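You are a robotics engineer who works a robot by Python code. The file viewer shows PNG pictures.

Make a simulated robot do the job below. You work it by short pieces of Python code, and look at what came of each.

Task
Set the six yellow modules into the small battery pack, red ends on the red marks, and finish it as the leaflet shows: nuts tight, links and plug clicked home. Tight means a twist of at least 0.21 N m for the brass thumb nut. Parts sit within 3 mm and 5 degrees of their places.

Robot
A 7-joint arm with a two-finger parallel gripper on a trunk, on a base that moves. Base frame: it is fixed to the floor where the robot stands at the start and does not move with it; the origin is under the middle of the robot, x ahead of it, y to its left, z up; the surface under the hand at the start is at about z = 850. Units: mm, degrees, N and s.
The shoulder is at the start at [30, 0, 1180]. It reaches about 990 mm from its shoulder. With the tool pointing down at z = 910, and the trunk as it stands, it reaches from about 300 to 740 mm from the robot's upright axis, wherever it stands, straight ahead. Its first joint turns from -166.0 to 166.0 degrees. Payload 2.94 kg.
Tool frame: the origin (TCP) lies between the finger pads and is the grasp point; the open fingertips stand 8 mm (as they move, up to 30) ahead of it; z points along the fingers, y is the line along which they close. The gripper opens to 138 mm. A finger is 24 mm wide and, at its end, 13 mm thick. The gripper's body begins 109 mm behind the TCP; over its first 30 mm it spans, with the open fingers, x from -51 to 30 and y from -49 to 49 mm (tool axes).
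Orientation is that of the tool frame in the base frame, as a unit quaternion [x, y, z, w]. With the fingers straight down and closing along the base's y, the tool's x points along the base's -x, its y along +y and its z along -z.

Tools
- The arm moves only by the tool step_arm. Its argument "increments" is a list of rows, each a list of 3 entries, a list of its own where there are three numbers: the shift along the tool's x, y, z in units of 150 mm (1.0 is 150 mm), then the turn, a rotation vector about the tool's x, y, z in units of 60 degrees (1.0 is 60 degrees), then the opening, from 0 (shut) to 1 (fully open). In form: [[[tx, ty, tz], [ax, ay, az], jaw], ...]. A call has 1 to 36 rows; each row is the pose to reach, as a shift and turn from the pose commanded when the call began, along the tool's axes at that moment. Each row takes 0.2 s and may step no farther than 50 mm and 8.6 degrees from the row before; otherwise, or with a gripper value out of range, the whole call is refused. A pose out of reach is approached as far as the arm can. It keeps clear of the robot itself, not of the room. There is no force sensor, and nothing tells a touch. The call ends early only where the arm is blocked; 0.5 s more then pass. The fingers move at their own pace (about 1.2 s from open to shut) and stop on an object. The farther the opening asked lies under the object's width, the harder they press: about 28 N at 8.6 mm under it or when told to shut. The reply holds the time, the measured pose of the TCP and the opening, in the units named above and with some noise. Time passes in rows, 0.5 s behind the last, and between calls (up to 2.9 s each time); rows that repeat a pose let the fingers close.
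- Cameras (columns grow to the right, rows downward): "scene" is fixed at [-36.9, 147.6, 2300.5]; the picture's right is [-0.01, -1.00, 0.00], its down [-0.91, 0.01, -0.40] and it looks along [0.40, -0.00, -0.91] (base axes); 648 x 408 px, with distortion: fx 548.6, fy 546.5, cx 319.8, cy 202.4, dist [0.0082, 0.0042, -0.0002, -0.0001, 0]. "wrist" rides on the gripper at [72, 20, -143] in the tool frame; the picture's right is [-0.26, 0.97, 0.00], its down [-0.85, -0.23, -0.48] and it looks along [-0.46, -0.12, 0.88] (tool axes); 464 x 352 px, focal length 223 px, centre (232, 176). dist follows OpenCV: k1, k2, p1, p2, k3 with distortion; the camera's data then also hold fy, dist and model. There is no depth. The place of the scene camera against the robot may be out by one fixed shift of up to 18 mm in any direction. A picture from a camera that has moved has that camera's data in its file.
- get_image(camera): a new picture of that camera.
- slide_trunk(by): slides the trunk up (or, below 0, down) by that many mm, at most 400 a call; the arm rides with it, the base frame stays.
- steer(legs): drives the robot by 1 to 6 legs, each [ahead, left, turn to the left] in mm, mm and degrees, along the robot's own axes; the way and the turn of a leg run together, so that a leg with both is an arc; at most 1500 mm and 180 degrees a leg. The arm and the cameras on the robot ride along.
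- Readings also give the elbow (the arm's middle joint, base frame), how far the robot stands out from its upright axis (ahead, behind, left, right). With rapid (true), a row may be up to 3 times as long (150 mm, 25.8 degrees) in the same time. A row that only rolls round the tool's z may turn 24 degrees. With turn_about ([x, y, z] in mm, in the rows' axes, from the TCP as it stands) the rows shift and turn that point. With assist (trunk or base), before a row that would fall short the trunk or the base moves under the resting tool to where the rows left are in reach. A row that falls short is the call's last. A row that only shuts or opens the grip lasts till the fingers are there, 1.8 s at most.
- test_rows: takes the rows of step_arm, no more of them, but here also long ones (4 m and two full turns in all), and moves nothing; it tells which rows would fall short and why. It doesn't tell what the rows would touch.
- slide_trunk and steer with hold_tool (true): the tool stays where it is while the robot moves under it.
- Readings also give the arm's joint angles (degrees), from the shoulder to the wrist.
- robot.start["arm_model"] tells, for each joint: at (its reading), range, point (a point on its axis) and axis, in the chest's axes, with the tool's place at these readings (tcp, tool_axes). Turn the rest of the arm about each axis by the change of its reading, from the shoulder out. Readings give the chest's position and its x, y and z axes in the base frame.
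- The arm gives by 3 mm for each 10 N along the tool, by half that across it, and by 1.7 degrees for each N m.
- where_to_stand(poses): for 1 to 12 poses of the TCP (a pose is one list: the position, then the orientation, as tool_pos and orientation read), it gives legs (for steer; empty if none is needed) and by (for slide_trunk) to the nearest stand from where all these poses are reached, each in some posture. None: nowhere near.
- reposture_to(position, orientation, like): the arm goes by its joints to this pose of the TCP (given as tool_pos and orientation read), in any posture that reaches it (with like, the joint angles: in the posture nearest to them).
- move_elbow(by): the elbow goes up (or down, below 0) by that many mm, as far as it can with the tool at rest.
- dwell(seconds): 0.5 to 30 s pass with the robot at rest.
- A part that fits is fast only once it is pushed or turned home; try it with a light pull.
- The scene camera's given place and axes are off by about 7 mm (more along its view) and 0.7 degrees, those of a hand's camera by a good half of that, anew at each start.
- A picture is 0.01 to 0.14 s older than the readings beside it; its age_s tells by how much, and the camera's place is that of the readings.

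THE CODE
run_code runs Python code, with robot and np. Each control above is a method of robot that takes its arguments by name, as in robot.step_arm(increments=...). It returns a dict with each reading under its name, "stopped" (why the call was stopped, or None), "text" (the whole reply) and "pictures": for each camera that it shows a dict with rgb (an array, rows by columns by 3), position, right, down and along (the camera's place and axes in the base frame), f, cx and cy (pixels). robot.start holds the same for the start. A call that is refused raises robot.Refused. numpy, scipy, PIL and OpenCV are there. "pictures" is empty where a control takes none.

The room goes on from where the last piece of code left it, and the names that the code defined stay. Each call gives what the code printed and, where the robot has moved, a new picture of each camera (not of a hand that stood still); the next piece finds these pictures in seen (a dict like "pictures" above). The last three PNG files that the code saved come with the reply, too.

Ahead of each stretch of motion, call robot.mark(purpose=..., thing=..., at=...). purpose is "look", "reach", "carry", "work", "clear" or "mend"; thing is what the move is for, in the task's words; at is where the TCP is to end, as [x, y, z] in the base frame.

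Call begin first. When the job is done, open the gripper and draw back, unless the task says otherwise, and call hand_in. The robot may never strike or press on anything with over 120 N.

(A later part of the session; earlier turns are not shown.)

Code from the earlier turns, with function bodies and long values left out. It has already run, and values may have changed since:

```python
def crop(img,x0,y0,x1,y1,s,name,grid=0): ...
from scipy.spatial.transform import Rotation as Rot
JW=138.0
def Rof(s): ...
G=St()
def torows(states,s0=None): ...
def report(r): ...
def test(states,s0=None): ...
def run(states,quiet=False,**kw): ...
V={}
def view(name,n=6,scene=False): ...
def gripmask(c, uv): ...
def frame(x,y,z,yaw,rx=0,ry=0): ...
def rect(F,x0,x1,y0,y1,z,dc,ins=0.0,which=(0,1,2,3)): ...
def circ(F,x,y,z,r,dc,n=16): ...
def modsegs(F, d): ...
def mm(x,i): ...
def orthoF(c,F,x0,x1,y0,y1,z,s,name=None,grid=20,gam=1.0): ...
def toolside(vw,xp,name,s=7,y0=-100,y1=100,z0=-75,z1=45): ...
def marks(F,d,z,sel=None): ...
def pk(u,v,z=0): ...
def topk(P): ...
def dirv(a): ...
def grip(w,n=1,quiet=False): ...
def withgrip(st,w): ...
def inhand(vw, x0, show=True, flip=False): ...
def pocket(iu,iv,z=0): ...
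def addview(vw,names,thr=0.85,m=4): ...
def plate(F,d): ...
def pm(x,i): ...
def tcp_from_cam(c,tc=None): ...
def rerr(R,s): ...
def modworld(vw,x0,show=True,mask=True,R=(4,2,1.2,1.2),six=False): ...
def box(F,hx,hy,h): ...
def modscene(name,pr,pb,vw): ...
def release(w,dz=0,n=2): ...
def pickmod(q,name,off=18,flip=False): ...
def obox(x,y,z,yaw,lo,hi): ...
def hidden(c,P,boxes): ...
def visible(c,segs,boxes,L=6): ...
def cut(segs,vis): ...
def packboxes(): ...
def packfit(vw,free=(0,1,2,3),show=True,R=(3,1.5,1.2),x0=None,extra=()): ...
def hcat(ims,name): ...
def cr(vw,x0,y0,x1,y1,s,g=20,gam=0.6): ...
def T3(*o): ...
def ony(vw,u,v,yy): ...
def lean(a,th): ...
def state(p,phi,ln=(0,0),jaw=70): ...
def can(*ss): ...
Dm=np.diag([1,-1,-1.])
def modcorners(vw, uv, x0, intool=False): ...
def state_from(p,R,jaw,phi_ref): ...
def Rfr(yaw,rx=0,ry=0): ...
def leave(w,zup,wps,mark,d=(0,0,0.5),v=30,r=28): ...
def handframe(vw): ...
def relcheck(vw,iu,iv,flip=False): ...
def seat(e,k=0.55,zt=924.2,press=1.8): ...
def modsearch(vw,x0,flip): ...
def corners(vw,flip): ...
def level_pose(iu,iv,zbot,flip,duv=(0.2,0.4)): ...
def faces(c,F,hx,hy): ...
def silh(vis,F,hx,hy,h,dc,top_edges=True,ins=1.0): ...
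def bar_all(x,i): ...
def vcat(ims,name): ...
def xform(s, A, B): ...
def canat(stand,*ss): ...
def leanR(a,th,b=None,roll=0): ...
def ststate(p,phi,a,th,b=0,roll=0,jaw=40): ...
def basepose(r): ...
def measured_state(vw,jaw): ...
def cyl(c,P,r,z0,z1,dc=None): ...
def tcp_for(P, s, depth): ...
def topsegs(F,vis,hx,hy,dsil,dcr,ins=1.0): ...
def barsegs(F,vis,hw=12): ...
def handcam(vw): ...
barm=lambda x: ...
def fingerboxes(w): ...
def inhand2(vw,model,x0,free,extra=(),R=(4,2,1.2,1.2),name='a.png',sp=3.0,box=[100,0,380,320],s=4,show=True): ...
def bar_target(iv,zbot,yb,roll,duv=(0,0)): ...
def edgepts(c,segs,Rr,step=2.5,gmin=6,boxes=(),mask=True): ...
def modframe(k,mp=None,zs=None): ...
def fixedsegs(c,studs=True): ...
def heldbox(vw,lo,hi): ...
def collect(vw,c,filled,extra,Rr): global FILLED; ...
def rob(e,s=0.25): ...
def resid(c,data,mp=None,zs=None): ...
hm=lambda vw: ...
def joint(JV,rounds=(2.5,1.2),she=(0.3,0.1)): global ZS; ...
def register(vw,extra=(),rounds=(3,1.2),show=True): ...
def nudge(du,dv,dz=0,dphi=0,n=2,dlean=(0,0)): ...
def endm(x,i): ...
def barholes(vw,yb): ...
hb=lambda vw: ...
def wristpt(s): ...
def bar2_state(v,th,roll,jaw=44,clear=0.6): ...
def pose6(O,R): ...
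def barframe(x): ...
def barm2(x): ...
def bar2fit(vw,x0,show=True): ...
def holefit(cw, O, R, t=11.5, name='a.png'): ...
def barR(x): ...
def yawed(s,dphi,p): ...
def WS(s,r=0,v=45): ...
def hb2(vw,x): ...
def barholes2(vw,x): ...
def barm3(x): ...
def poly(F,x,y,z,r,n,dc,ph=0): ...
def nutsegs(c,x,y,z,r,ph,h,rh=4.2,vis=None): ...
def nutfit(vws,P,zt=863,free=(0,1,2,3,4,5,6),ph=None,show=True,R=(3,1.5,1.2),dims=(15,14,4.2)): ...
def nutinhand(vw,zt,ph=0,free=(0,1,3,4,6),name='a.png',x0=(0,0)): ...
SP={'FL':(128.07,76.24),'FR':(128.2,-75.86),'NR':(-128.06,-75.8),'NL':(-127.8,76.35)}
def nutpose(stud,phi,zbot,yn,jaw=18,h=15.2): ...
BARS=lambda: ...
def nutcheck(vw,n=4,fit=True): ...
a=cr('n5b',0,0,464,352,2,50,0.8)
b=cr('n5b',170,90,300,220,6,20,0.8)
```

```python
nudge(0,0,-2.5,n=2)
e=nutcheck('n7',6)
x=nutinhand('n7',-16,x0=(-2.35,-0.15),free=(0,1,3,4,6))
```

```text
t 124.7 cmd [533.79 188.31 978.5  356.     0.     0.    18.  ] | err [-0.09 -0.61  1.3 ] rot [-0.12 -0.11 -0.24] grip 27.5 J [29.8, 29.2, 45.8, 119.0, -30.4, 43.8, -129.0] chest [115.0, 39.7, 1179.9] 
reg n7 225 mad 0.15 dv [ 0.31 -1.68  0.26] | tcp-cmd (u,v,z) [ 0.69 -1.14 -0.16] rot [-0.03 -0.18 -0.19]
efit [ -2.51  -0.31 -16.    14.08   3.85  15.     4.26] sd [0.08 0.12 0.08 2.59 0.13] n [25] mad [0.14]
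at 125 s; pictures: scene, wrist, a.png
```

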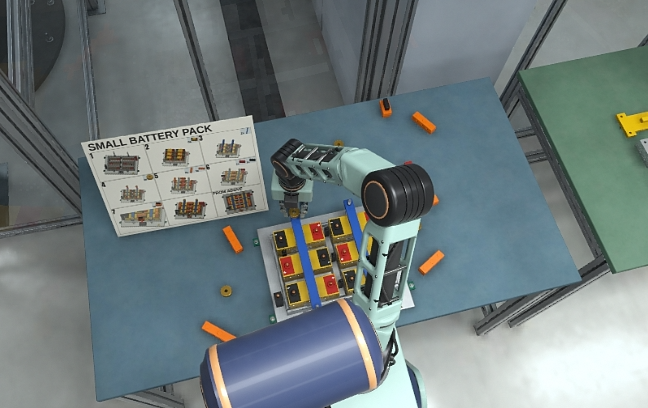

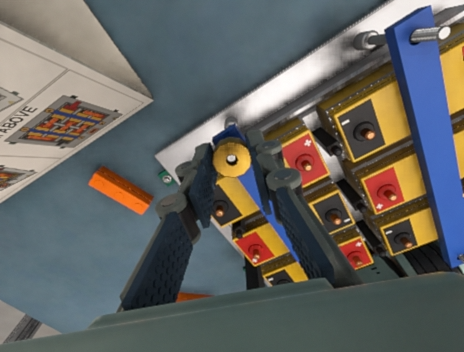

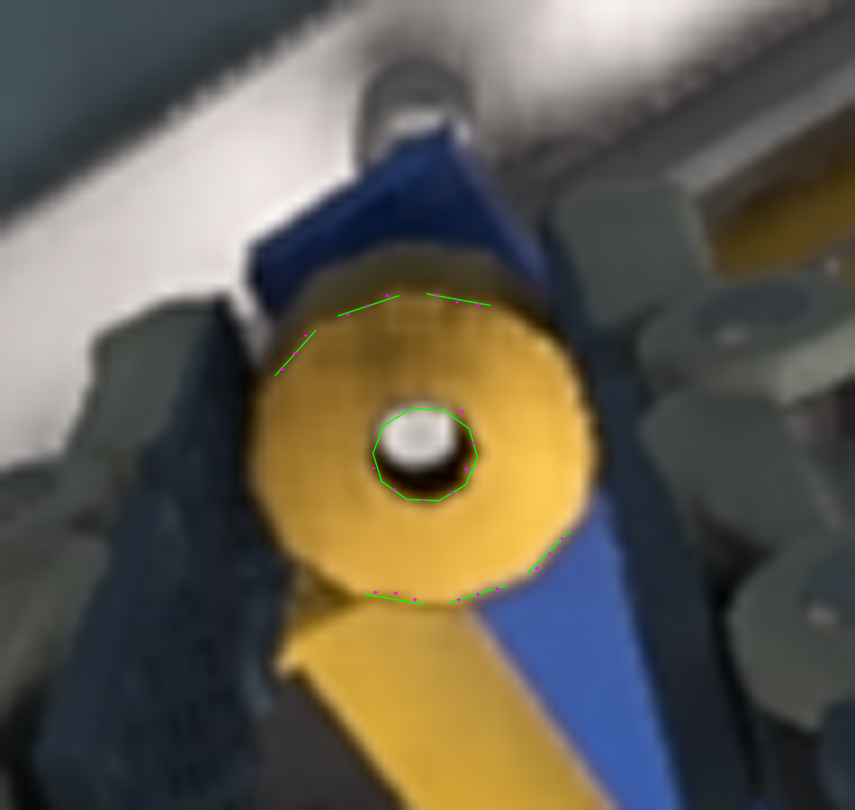

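```python
robot.mark(purpose='work',thing='brass thumb nut',at=[533.8,188.3,973.5])
nudge(-0.1,0.1,-5,n=3)
e=nutcheck('n8',6)
x=nutinhand('n8',-16,x0=(-2.35,-0.15),free=(0,1,3,4,6))
```

```text
t 125.6 cmd [533.67 188.39 973.5  356.     0.     0.    18.  ] | err [ 0.13 -0.59  1.4 ] rot [-0.   -0.11 -0.24] grip 27.5 J [29.2, 29.8, 45.2, 119.1, -31.1, 43.2, -128.4] chest [115.0, 39.7, 1179.9] 
reg n8 230 mad 0.15 dv [ 0.94  0.49 -0.61] | tcp-cmd (u,v,z) [ 1.05 -0.57 -0.33] rot [-0.  -0.3 -0.2]
efit [ -2.52  -0.34 -16.    14.11   4.71  15.     4.68] sd [0.06 0.09 0.07 2.41 0.08] n [29] mad [0.09]
at 126 s; pictures: scene, wrist, a.png
```

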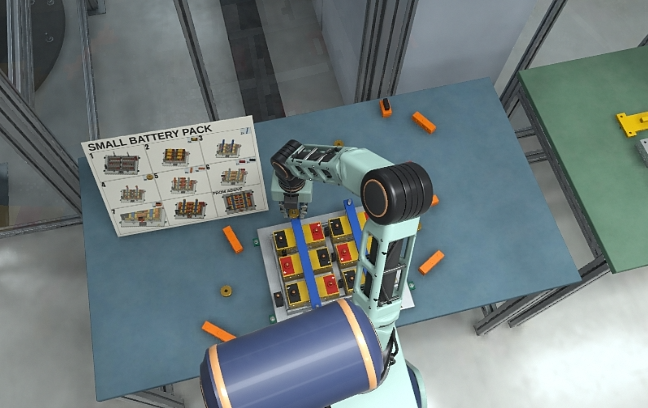

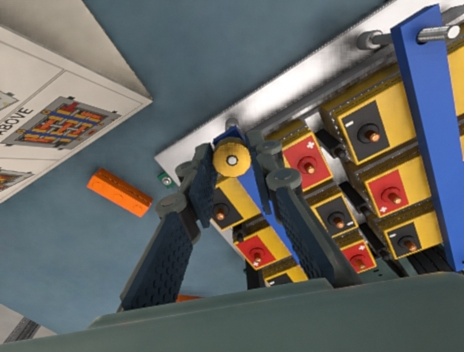

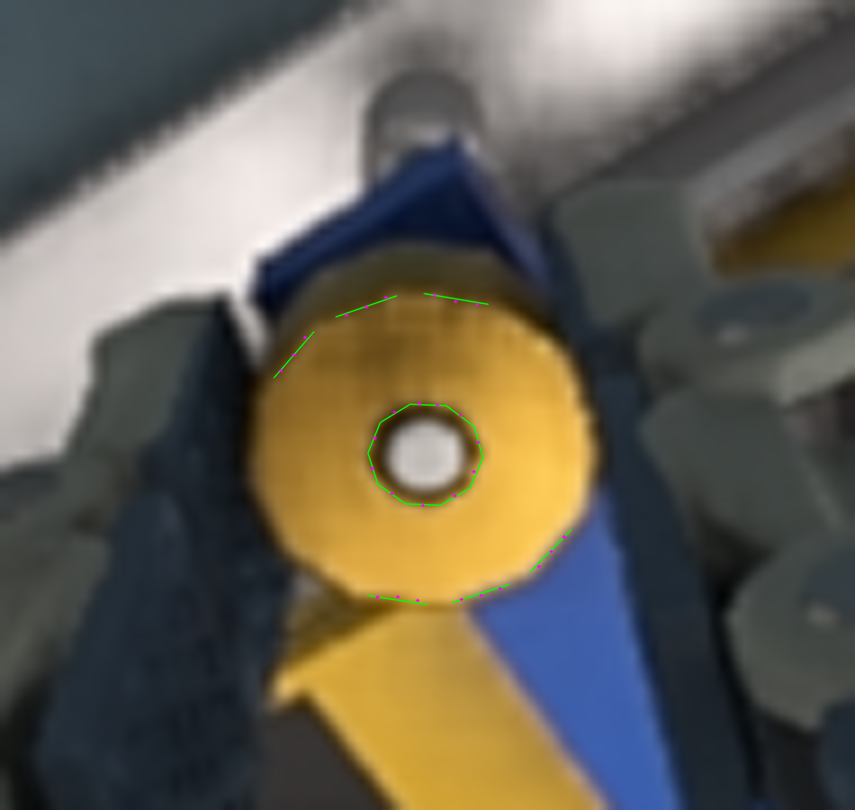

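```python
robot.mark(purpose='work',thing='brass thumb nut',at=[533.7,188.4,969.5])
nudge(0,0,-4,n=3)
e=nutcheck('n9',6)
x=nutinhand('n9',-16,x0=(-2.35,-0.15),free=(0,1,3,4))
```

```text
t 126.3 cmd [533.67 188.39 969.5  356.     0.     0.    18.  ] | err [-0.07 -0.09  4.8 ] rot [-0.   -0.11 -0.24] grip 27.5 J [29.1, 30.0, 45.1, 119.1, -31.3, 43.1, -128.3] chest [114.5, 39.5, 1180.0] 
reg n9 231 mad 0.13 dv [-0.08 -1.93  0.11] | tcp-cmd (u,v,z) [ 0.89 -0.79  2.37] rot [ 0.03 -0.15 -0.17]
efit [ -2.42  -0.48 -16.    14.14   5.75  15.     4.  ] sd [0.08 0.15 0.07 2.47] n [27] mad [0.26]
at 126 s; pictures: scene, wrist, a.png
```

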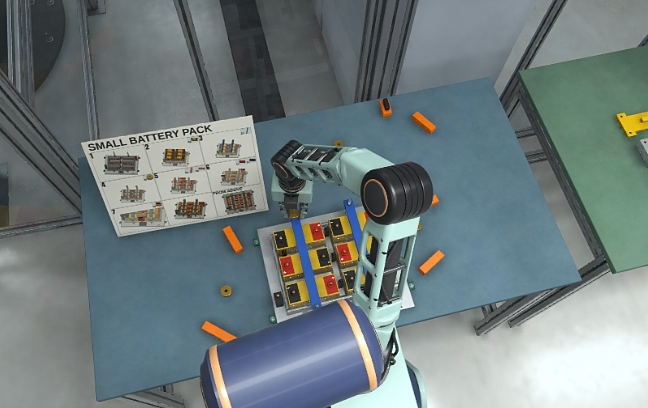

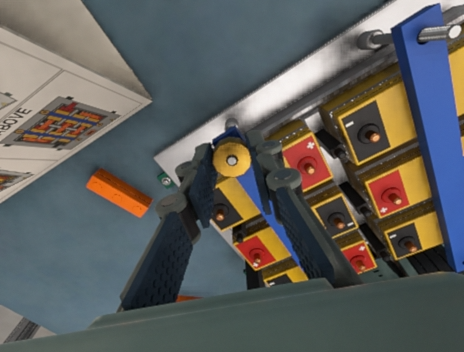

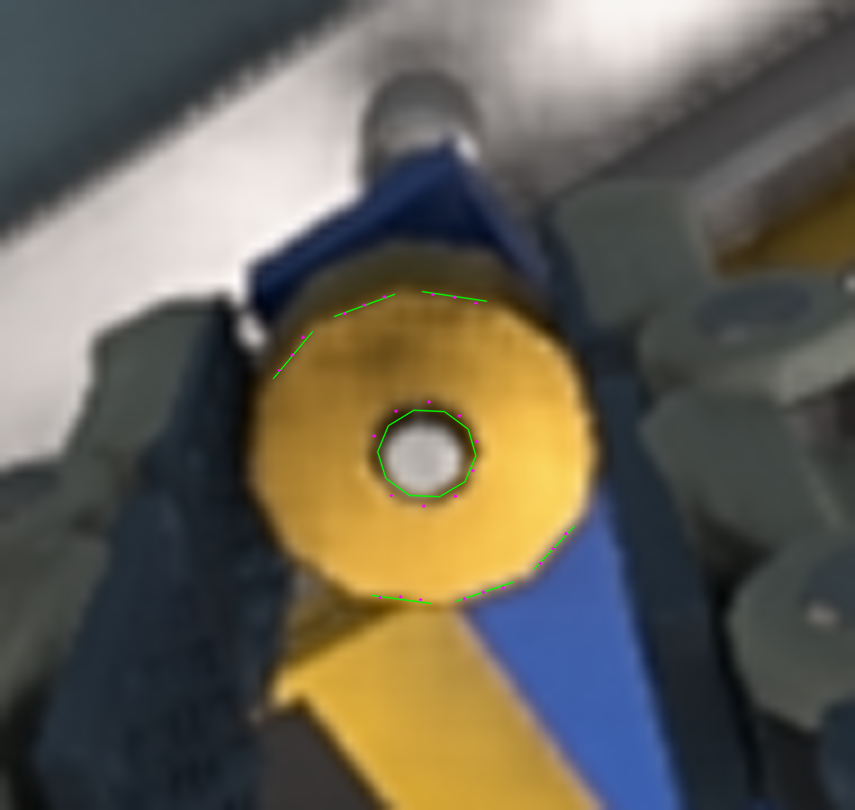

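```python
print(Dm,JW)
def prof(tot,vmax=23.5,acc=8.0,v0=6,vend=6):
    x=np.linspace(0,abs(tot),800); v=np.minimum(vmax,np.minimum(np.sqrt(v0**2+2*acc*x),np.sqrt(vend**2+2*acc*(x[-1]-x))))
    T=np.r_[0,np.cumsum(np.diff(x)/((v[1:]+v[:-1])/2))]; N=int(np.ceil(T[-1])); return np.sign(tot)*np.interp(np.linspace(0,T[-1],N+1)[1:],T,x)
def turn(deg,dzz,off=(0,0),jaw=None,vend=6,vmax=23.5,quiet=False):
    # clockwise (seen from above) by deg about the point off (hand frame), rising by dzz
    c=G.cmd.copy(); a=prof(deg,vmax=vmax,vend=vend); o=Dm@np.r_[off,0]; jw=c[6] if jaw is None else jaw
    rows=[[[0.,0.,float(-dzz*q/deg/150)],[0.,0.,float(q/60)],float(jw/JW)] for q in a]
    kw=dict(turn_about=[float(q) for q in o]) if np.abs(o).max()>0 else {}
    r=robot.step_arm(increments=rows,**kw)
    R0=Rof(c); R1=R0@Rot.from_euler('z',deg,degrees=True).as_matrix(); p=c[:3]+R0@o+R0@[0,0,-dzz]-R1@o
    s=c.copy(); s[:3]=p; s[3]-=deg; s[6]=jw; assert np.abs(Rof(s)-R1).max()<1e-6
    G.prev=c; G.cmd=s; G.last=r; G.log.append((s.copy(),{k:v for k,v in r.items() if k!='pictures'}))
    if not quiet or r['stopped']: report(r)
    if r['stopped']: print(r['text']); raise RuntimeError('stopped')
    return r
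robot.mark(purpose='work',thing='brass thumb nut',at=[529.0,188.4,969.0])
try:
    turn(180,-0.5,(-2.45,-0.35))
    e=nutcheck('n10',6)
    x=nutinhand('n10',-16,x0=(-2.35,-0.15),free=(0,1,3,4))
except robot.Refused as ex: print('REFUSED',ex)
```

```text
[[ 1.  0.  0.]
 [ 0. -1.  0.]
 [ 0.  0. -1.]] 138.0
t 128.7 cmd [528.73 188.03 969.   176.     0.     0.    18.  ] | err [ 0.47 -0.23  2.  ] rot [-0.13 -0.45  0.33] grip 27.5 J [-6.9, 22.4, 2.3, 119.9, -1.9, 37.4, 25.9] chest [114.7, 39.6, 1179.9] 
reg n10 390 mad 0.17 dv [0.58 0.1  0.69] | tcp-cmd (u,v,z) [ 1.79 -0.73  3.01] rot [-0.31 -0.26  0.5 ]
efit [ -2.2    0.12 -16.    14.44   5.46  15.     4.  ] sd [0.08 0.15 0.07 2.46] n [26] mad [0.22]
at 129 s; pictures: scene, wrist, a.png
```

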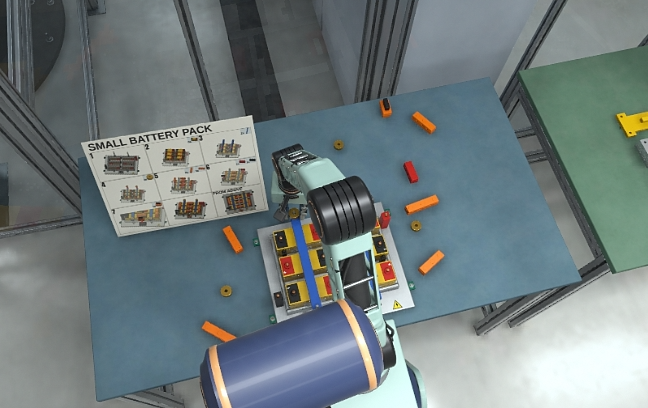

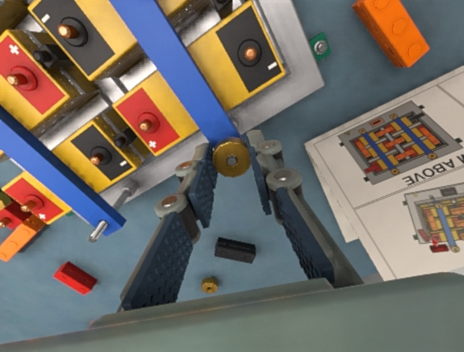

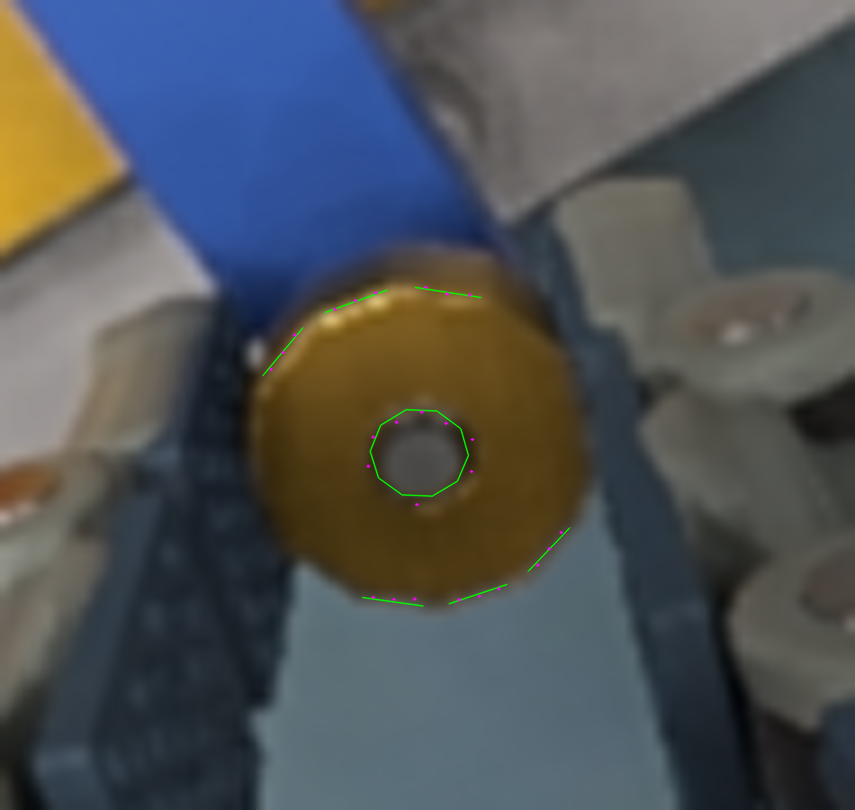

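```python
robot.mark(purpose='work',thing='brass thumb nut',at=[533.6,188.4,969.0])
print(G.last["joints allow a turn about the tool's z of"])
turn(180,0,(-2.45,-0.35))
e=nutcheck('n11',6)
x=nutinhand('n11',-16,x0=(-2.35,-0.15),free=(0,1,3,4))
print(G.last["joints allow a turn about the tool's z of"])
```

```text
[200.0, -250.0]
t 131.0 cmd [533.67 188.39 969.    -4.     0.     0.    18.  ] | err [0.63 0.21 2.2 ] rot [-0.   -0.11  0.1 ] grip 27.5 J [-50.7, 32.7, -51.0, 119.2, 36.3, 44.8, 172.6] chest [114.9, 40.0, 1179.7] 
reg n11 226 mad 0.14 dv [ 0.63 -1.07  0.57] | tcp-cmd (u,v,z) [ 1.15 -0.98  1.55] rot [-0.14 -0.2   0.16]
efit [ -2.57  -0.49 -16.    14.1    4.79  15.     4.  ] sd [0.07 0.14 0.07 2.36] n [25] mad [0.14]
[20.0, -360.0]
at 131 s; pictures: scene, wrist, a.png
```

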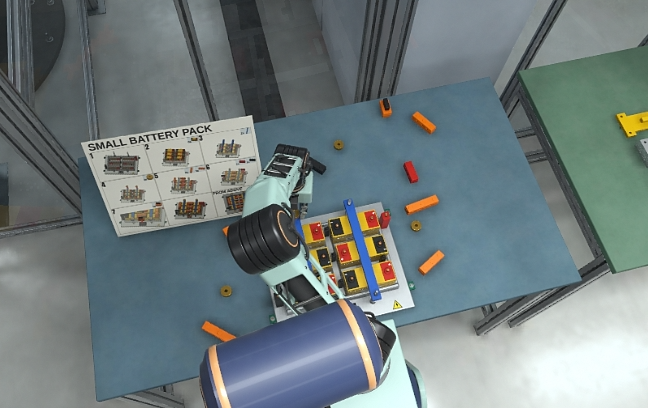

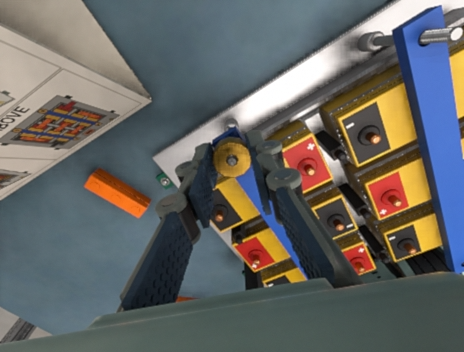

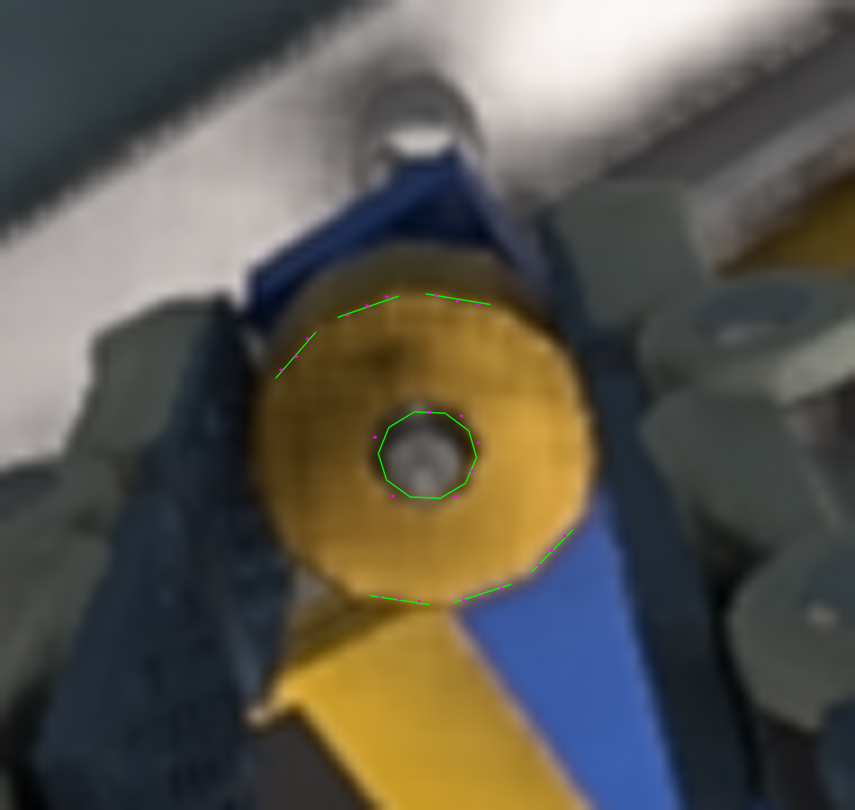

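```python
c=G.cmd.copy(); nc=c[:3]+Rof(c)@(Dm@[-2.5,-0.4,0]); print('cmd nut centre',topk(nc),SP['FL'])
def stroke(p,z0,z1,back=360,fwd=360,jo=40,jc=18,vend=6,quiet=False):
    c=G.cmd.copy(); s=c.copy(); s[6]=jo; st=[s.copy()]
    a=prof(back,acc=11,v0=10,vend=6)
    for q in a:
        f=min(1,q/150); s=c.copy(); s[:3]=c[:3]+(np.r_[p[:2],z0]-c[:3])*f; s[3]=c[3]+q; s[6]=jo; st.append(s)
    s=s.copy(); s[6]=jc; st.append(s); b=s.copy()
    for q in prof(fwd,acc=11,v0=10,vend=vend):
        s=b.copy(); s[2]=z0+(z1-z0)*q/fwd; s[3]=b[3]-q; st.append(s)
    return np.array(st)
PC=pk(SP['FL'][0]-1.0,SP['FL'][1]+0.6)
st=stroke(PC,971.8,970.2); print(len(st)); t=test(st[:36])
```

```text
cmd nut centre [126.56  77.02 969.  ] (128.07, 76.24)
36
36 rows: would fall short: row 21, 22, 23, 24, 25, 26, 27, 28, 29 (row 21: joint 7 at its end (1 is at the shoulder); short by 0.0 mm and 7.0 degrees; another posture of the arm reaches the last pose; with assist the robot looks for a place from which the rows are in reach)
at 131 s; pictures: scene, wrist
```

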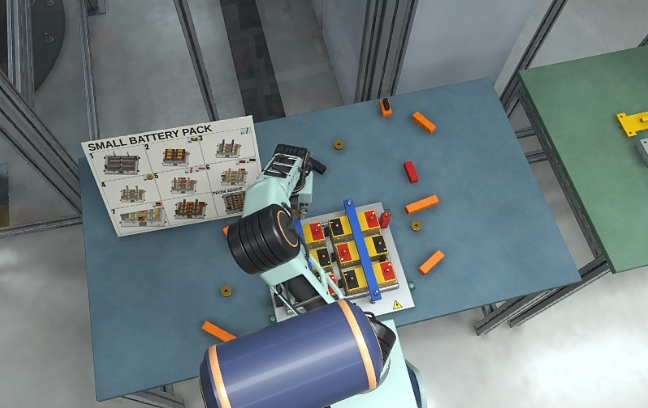

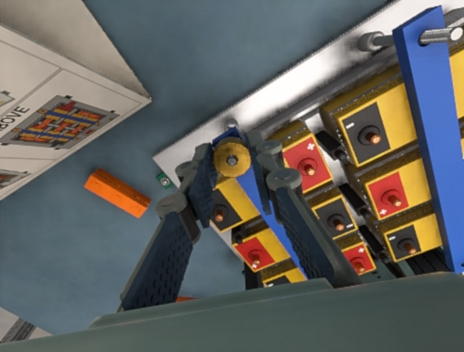

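```python
print([round(r[1][2]*60) for r in torows(st)])
torows_old=torows
def torows(states,s0=None):
    s0=G.cmd if s0 is None else s0
    states=np.array(states)
    if np.abs(states[:,4:6]-s0[4:6]).max()<1e-9:
        R0=Rof(s0)
        return [[[float(x) for x in R0.T@(s[:3]-s0[:3])/150],[0.,0.,float(-(s[3]-s0[3])/60)],float(np.clip(s[6]/JW,0,1))] for s in states]
    return torows_old(states,s0)
print([round(r[1][2]*60) for r in torows(st)]); t=test(st)
```

```text
[0, -15, -37, -59, -82, -104, -127, -149, -172, -194, -217, -239, -262, -284, -306, -329, -349, 0, 0, 15, 37, 59, 82, 104, 127, 149, 172, 194, 217, 239, 262, 284, 306, 329, 349, 0]
[0, -15, -37, -59, -82, -104, -127, -149, -172, -194, -217, -239, -262, -284, -306, -329, -349, -360, -360, -345, -323, -301, -278, -256, -233, -211, -188, -166, -143, -121, -98, -76, -54, -31, -11, 0]
36 rows: every row is in reach
at 131 s; pictures: scene, wrist
```

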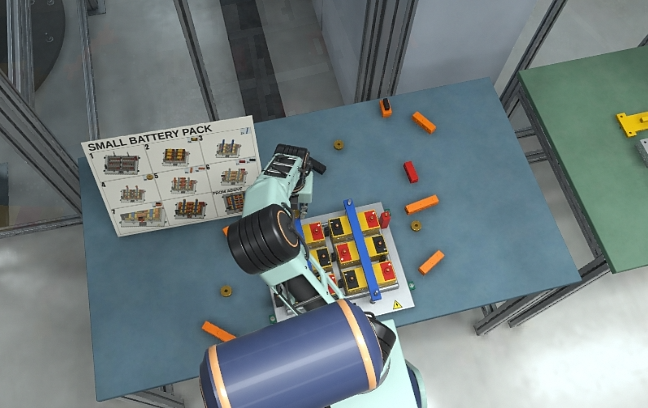

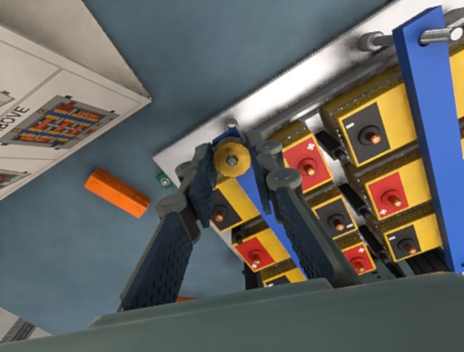

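```python
robot.mark(purpose='work',thing='brass thumb nut',at=[float(PC[0]),float(PC[1]),970.2])
run(st[:18])
e=nutcheck('n12',6)
x=nutinhand('n12',-17,x0=(0,0),free=(0,1,3,4))
x=nutfit(['n12'],pk(*SP['FL']),zt=954.5,free=(2,3,4,5,6),ph=None); hcat(G.ims,'b.png')
```

```text
t 135.2 cmd [531.68 188.1  971.8  356.     0.     0.    40.  ] | err [ 0.02 -0.   -0.8 ] rot [-0.12 -0.23  0.22] grip 39.6 J [17.9, 25.5, 31.2, 119.7, -20.8, 39.8, -137.6] chest [115.2, 40.2, 1180.1] 
reg n12 216 mad 0.12 dv [-0.47 -0.13  0.45] | tcp-cmd (u,v,z) [ 0.44 -0.48 -0.57] rot [-0.08 -0.33  0.33]
efit [ -0.29   0.03 -17.    14.25   7.1   15.     4.  ] sd [0.06 0.06 0.05 1.68] n [45] mad [0.15]
nut [532.79 187.75 955.77  14.08   3.61  12.79   4.69] pk [128.07  76.24 955.77] score 0.200
at 135 s; pictures: scene, wrist, a.png, b.png
```

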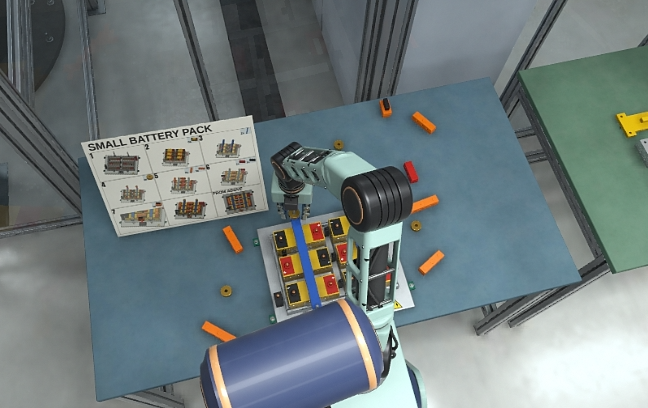

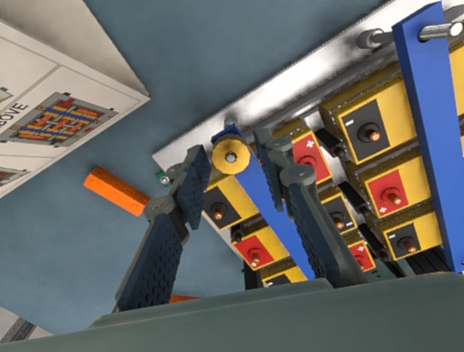

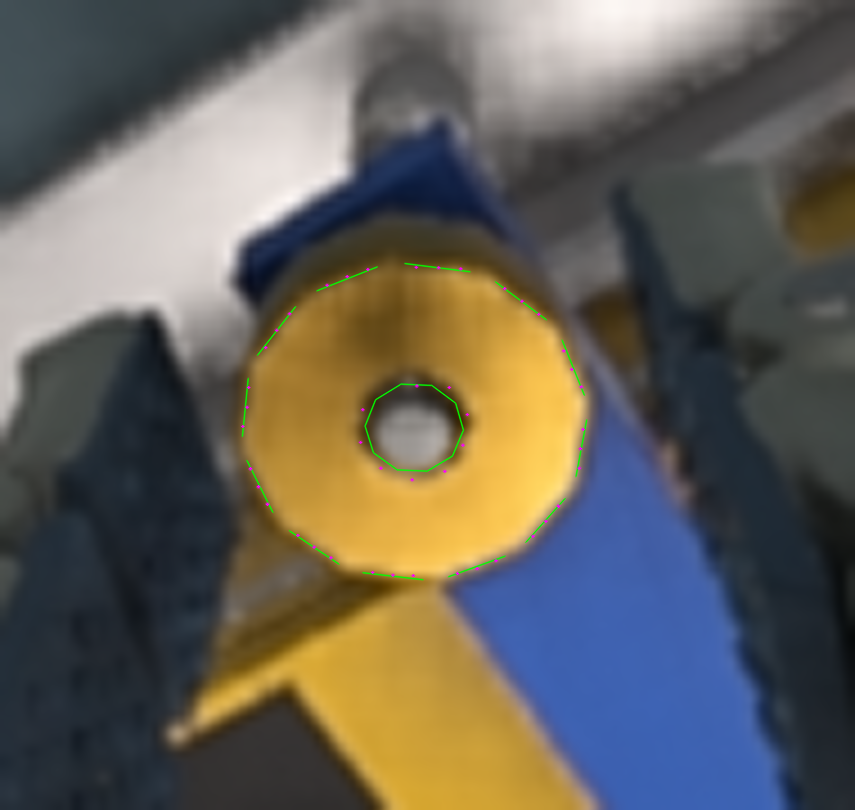

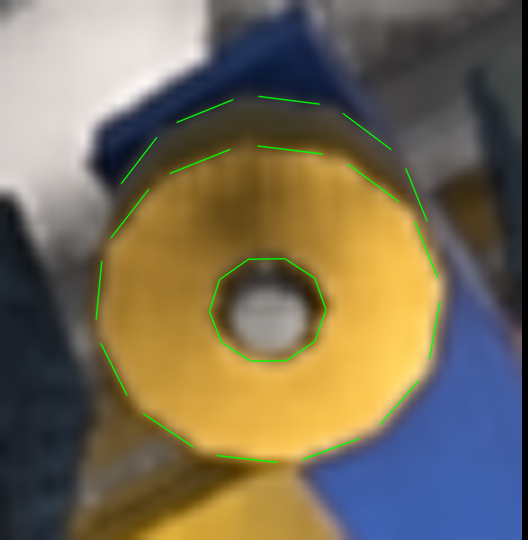

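```python
run(st[18:])
e=nutcheck('n13',6)
x=nutinhand('n13',-16,x0=(0,0),free=(0,1,3,4))
def nuttop(vw,stud,z0,r=14.2):
    x=nutfit([vw],pk(*SP[stud]),zt=z0,free=(2,4,6),ph=None,dims=(r,13,4.7),show=False); return x
for v in('n8','n9','n10','n11','n12','n13'):
    x=nuttop(v,'FL',955); print(v,x[2:])
```

```text
t 139.7 cmd [531.68 188.1  970.2   -4.     0.     0.    18.  ] | err [ 0.22  0.2  -0.5 ] rot [ 0.12  0.11 -0.36] grip 27.5 J [-55.2, 36.1, -57.4, 119.5, 42.4, 47.7, 167.9] chest [115.2, 40.2, 1180.3] 
reg n13 233 mad 0.13 dv [-0.41 -1.09 -0.89] | tcp-cmd (u,v,z) [ 0.64 -0.29 -0.17] rot [ 0.15 -0.08 -0.23]
efit [  0.27  -0.52 -16.    14.06   7.03  15.     4.  ] sd [0.07 0.14 0.06 2.2 ] n [25] mad [0.08]
n8 [958.13  14.2    4.69  13.     4.6 ]
n9 [956.99  14.2   33.14  13.     4.65]
n10 [956.65  14.2    2.69  13.     4.47]
n11 [954.9   14.2   24.01  13.     4.74]
n12 [955.87  14.2    2.62  13.     4.69]
n13 [954.35  14.2    2.16  13.     4.78]
at 140 s; pictures: scene, wrist, a.png
```

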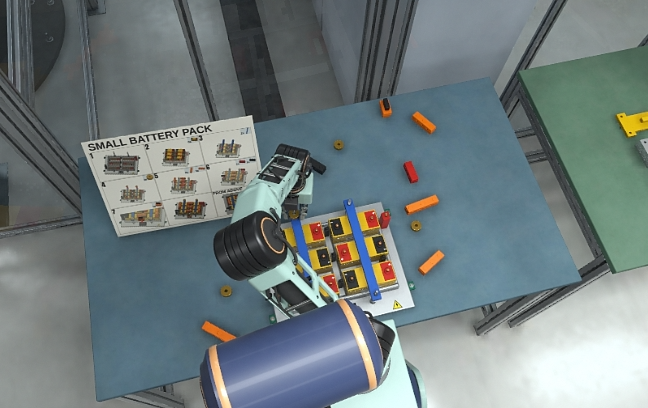

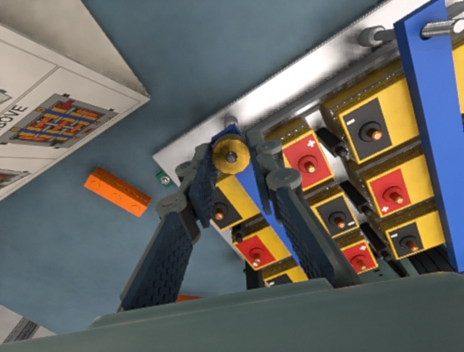

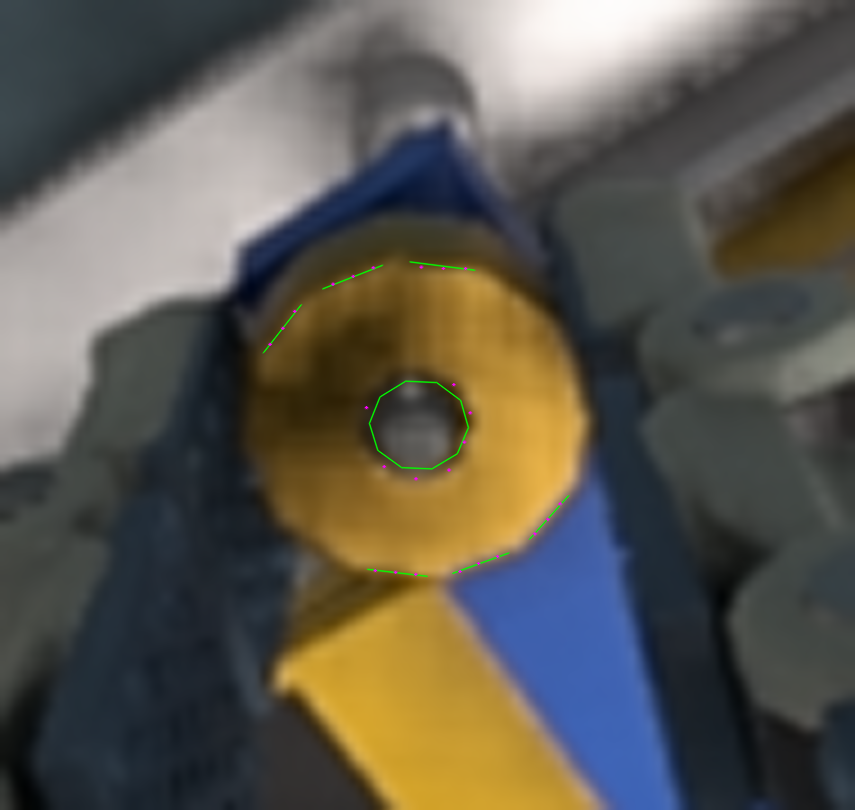

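```python
robot.mark(purpose='work',thing='brass thumb nut',at=[float(PC[0]),float(PC[1]),969.6])
st=stroke(PC,971,969.6); run(st)
e=nutcheck('n14',6)
x=nutinhand('n14',-17,x0=(0,0),free=(0,1,3,4)); print(nuttop('n14','FL',953)[2:])
```

```text
t 148.3 cmd [531.68 188.1  969.6   -4.     0.     0.    18.  ] | err [ 0.52  0.2  -0.1 ] rot [ 0.23 -0.12 -0.24] grip 27.5 J [-57.3, 37.8, -60.4, 119.6, 44.9, 49.1, 165.7] chest [114.9, 40.4, 1179.6] 
reg n14 232 mad 0.14 dv [-0.4   0.73  0.71] | tcp-cmd (u,v,z) [ 0.88 -0.59  0.06] rot [ 0.12 -0.22 -0.09]
efit [ -0.06  -0.48 -17.    14.1    6.88  15.     4.  ] sd [0.08 0.15 0.07 2.33] n [21] mad [0.13]
[952.99  14.2    3.49  13.     4.96]
at 148 s; pictures: scene, wrist, a.png
```

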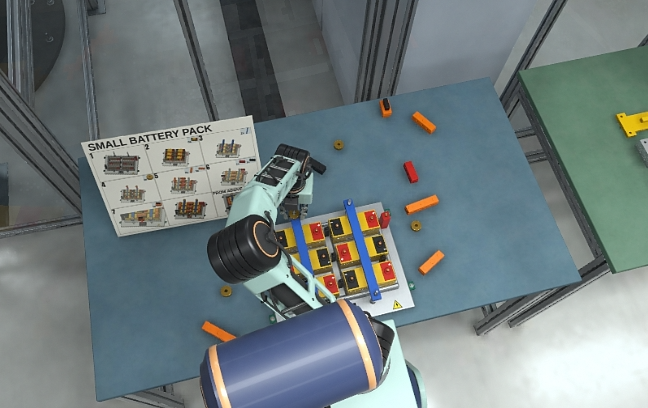

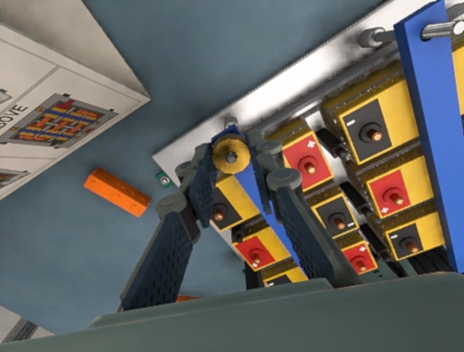

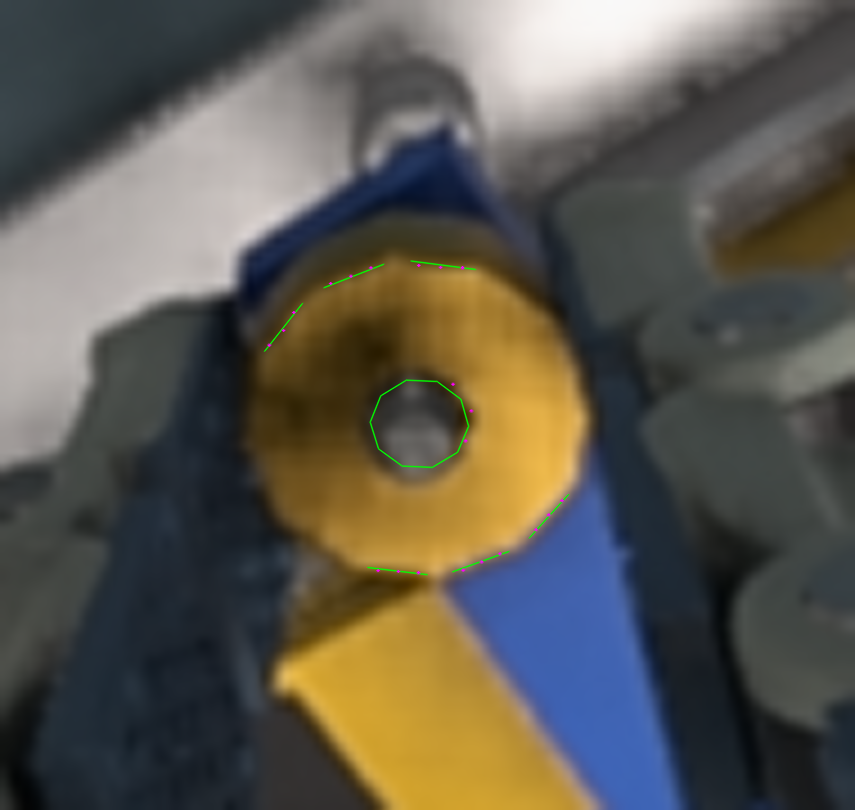

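```python
def dostroke(p,z0,z1,back=360,fwd=360,**kw):
    st=stroke(p,z0,z1,back,fwd,**kw)
    if len(st)<=36: return run(st)
    k=int(np.argmax(st[:,3]))+1; run(st[:k],quiet=True); return run(st[k:])
dostroke(PC,970.6,969.3,back=384,fwd=360)
e=nutcheck('n15',6)
x=nutinhand('n15',-18,x0=(0,0),ph=13,free=(0,1,3,4)); print(nuttop('n15','FL',952)[2:])
```

```text
t 157.2 cmd [531.68 188.1  969.3   20.     0.     0.    18.  ] | err [0.32 0.8  0.6 ] rot [-0.07 -0.25 -0.42] grip 30.0 J [-53.6, 34.6, -54.9, 119.7, 40.1, 46.0, 145.9] chest [116.0, 39.6, 1178.6] 
reg n15 171 mad 0.15 dv [-0.39 -0.43  0.29] | tcp-cmd (u,v,z) [ 1.16 -0.55 -0.45] rot [-0.06 -0.34 -0.33]
efit [ -0.61  -0.24 -18.    14.19  12.65  15.     4.  ] sd [0.06 0.1  0.05 1.95] n [29] mad [0.1]
[951.49  14.2    2.55  13.     4.9 ]
at 157 s; pictures: scene, wrist, a.png
```

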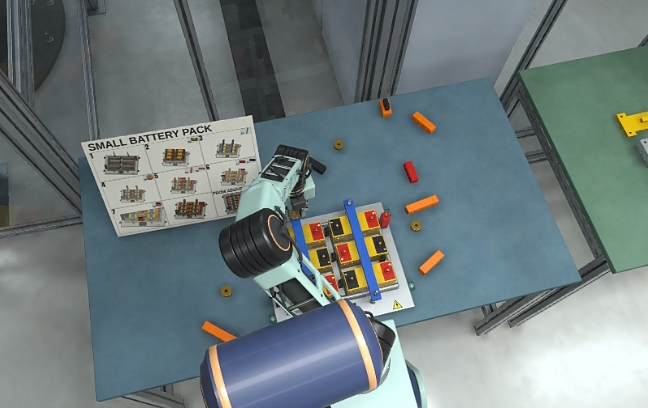

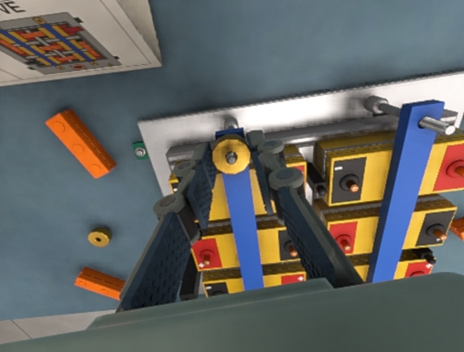

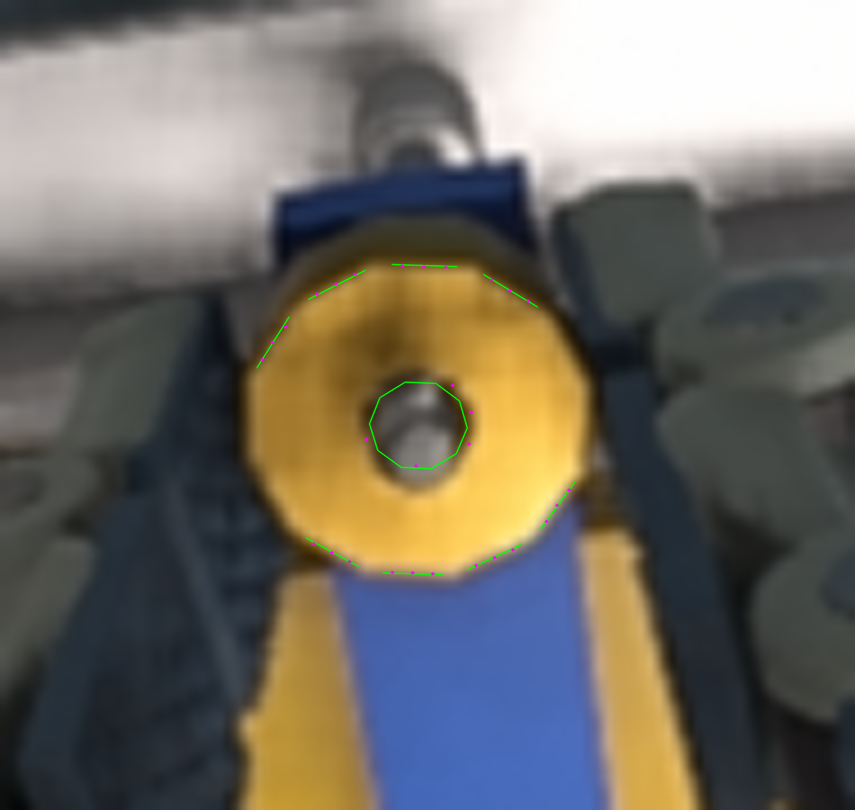

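```python
dostroke(PC,969.8,969.4,back=342,fwd=120)
def nutstat(vw,stud,zt=-18.5,ph=0):
    e=nutcheck(vw,6)
    x=nutinhand(vw,zt,x0=(0,0),ph=ph,free=(0,1,3,4)); y=nuttop(vw,stud,G.cmd[2]+zt); print('top %.2f world phase %.1f, rel. to hand %.1f'%(y[2],y[4]%30,(y[4]-G.cmd[3]+15)%30-15))
nutstat('n16','FL')
```

```text
t 163.6 cmd [531.68 188.1  969.4  242.     0.     0.    18.  ] | err [ 0.52  1.2  -0.5 ] rot [ 0.02 -0.26 -0.41] grip 28.2 J [-11.5, 23.0, -3.4, 119.5, 2.2, 37.4, -43.3] chest [116.2, 39.8, 1178.6] 
reg n16 286 mad 0.10 dv [ 0.32 -0.44 -0.55] | tcp-cmd (u,v,z) [ 1.33 -0.73 -0.9 ] rot [-0.01 -0.14 -0.24]
efit [ -0.25  -0.21 -18.5   14.59   6.51  15.     4.  ] sd [0.08 0.19 0.08 2.56] n [19] mad [0.11]
top 951.80 world phase 12.1, rel. to hand 10.1
at 164 s; pictures: scene, wrist, a.png
```

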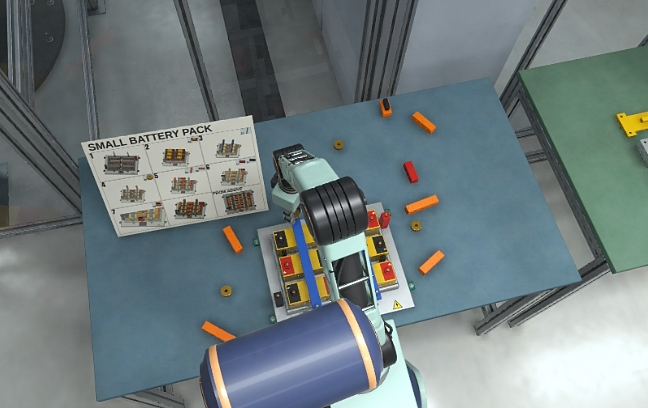

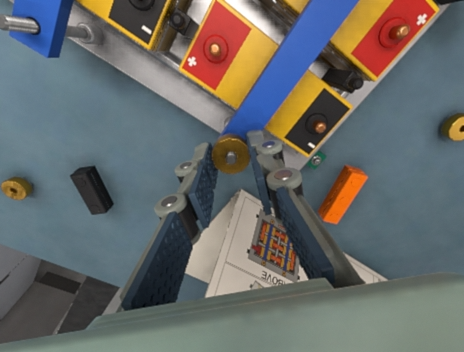

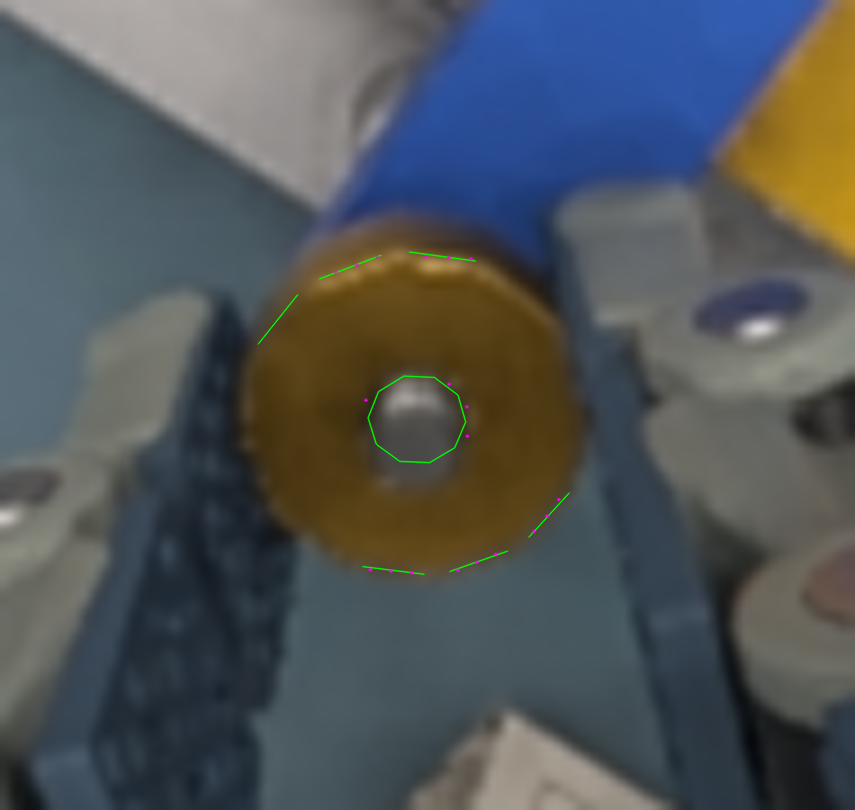

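```python
turn(120,-0.3)
nutstat('n17','FL',ph=6)
```

```text
t 165.3 cmd [531.68 188.1  969.1  122.     0.     0.    18.  ] | err [ 1.62 -0.6  -0.5 ] rot [-0.21 -0.14 -0.15] grip 28.2 J [-35.6, 26.2, -31.7, 119.5, 20.9, 39.6, 60.1] chest [116.4, 39.7, 1178.1] 
reg n17 371 mad 0.18 dv [0.26 0.6  0.35] | tcp-cmd (u,v,z) [ 0.99 -0.74 -1.02] rot [-0.32 -0.04  0.08]
efit [ -0.16  -0.54 -18.5   14.2    6.17  15.     4.  ] sd [0.08 0.12 0.08 2.46] n [26] mad [0.18]
top 950.74 world phase 5.0, rel. to hand 3.0
at 165 s; pictures: scene, wrist, a.png
```

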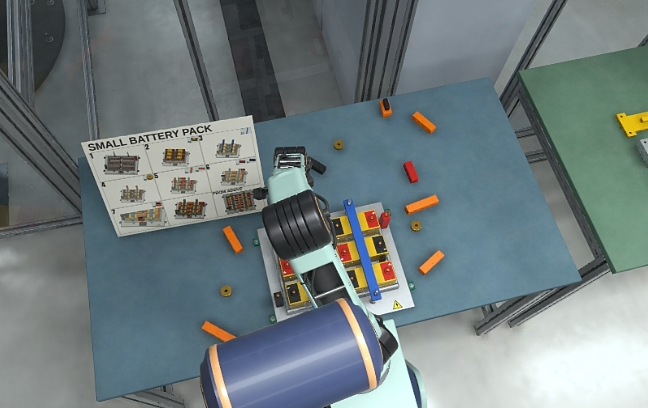

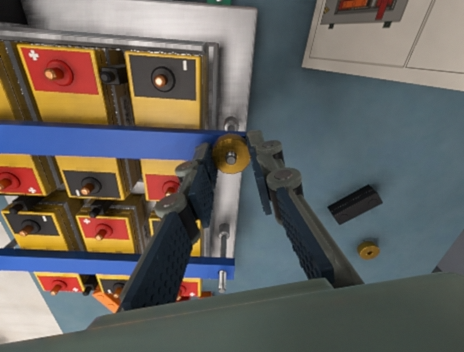

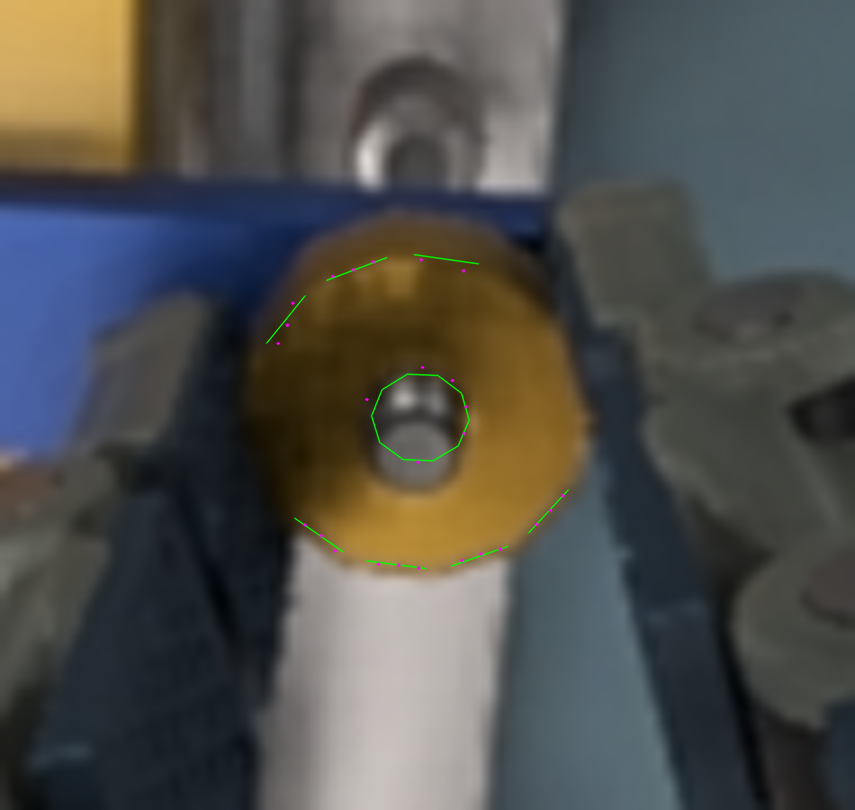

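```python
turn(120,-0.2)
nutstat('n18','FL',ph=6)
```

```text
t 167.5 cmd [531.68 188.1  968.9    2.     0.     0.    18.  ] | err [-0.28  0.4  -1.  ] rot [-0.11 -0.12  0.29] grip 27.6 J [-56.4, 37.4, -59.1, 119.8, 44.4, 48.2, 159.9] chest [116.3, 39.7, 1178.6] 
reg n18 200 mad 0.13 dv [ 0.65 -0.01 -0.12] | tcp-cmd (u,v,z) [ 0.71 -0.39 -1.71] rot [ 0.05 -0.11  0.21]
efit [ -0.61  -0.22 -18.5   14.25   7.31  15.     4.  ] sd [0.07 0.12 0.06 2.14] n [24] mad [0.09]
top 950.70 world phase 8.0, rel. to hand 6.0
at 168 s; pictures: scene, wrist, a.png
```

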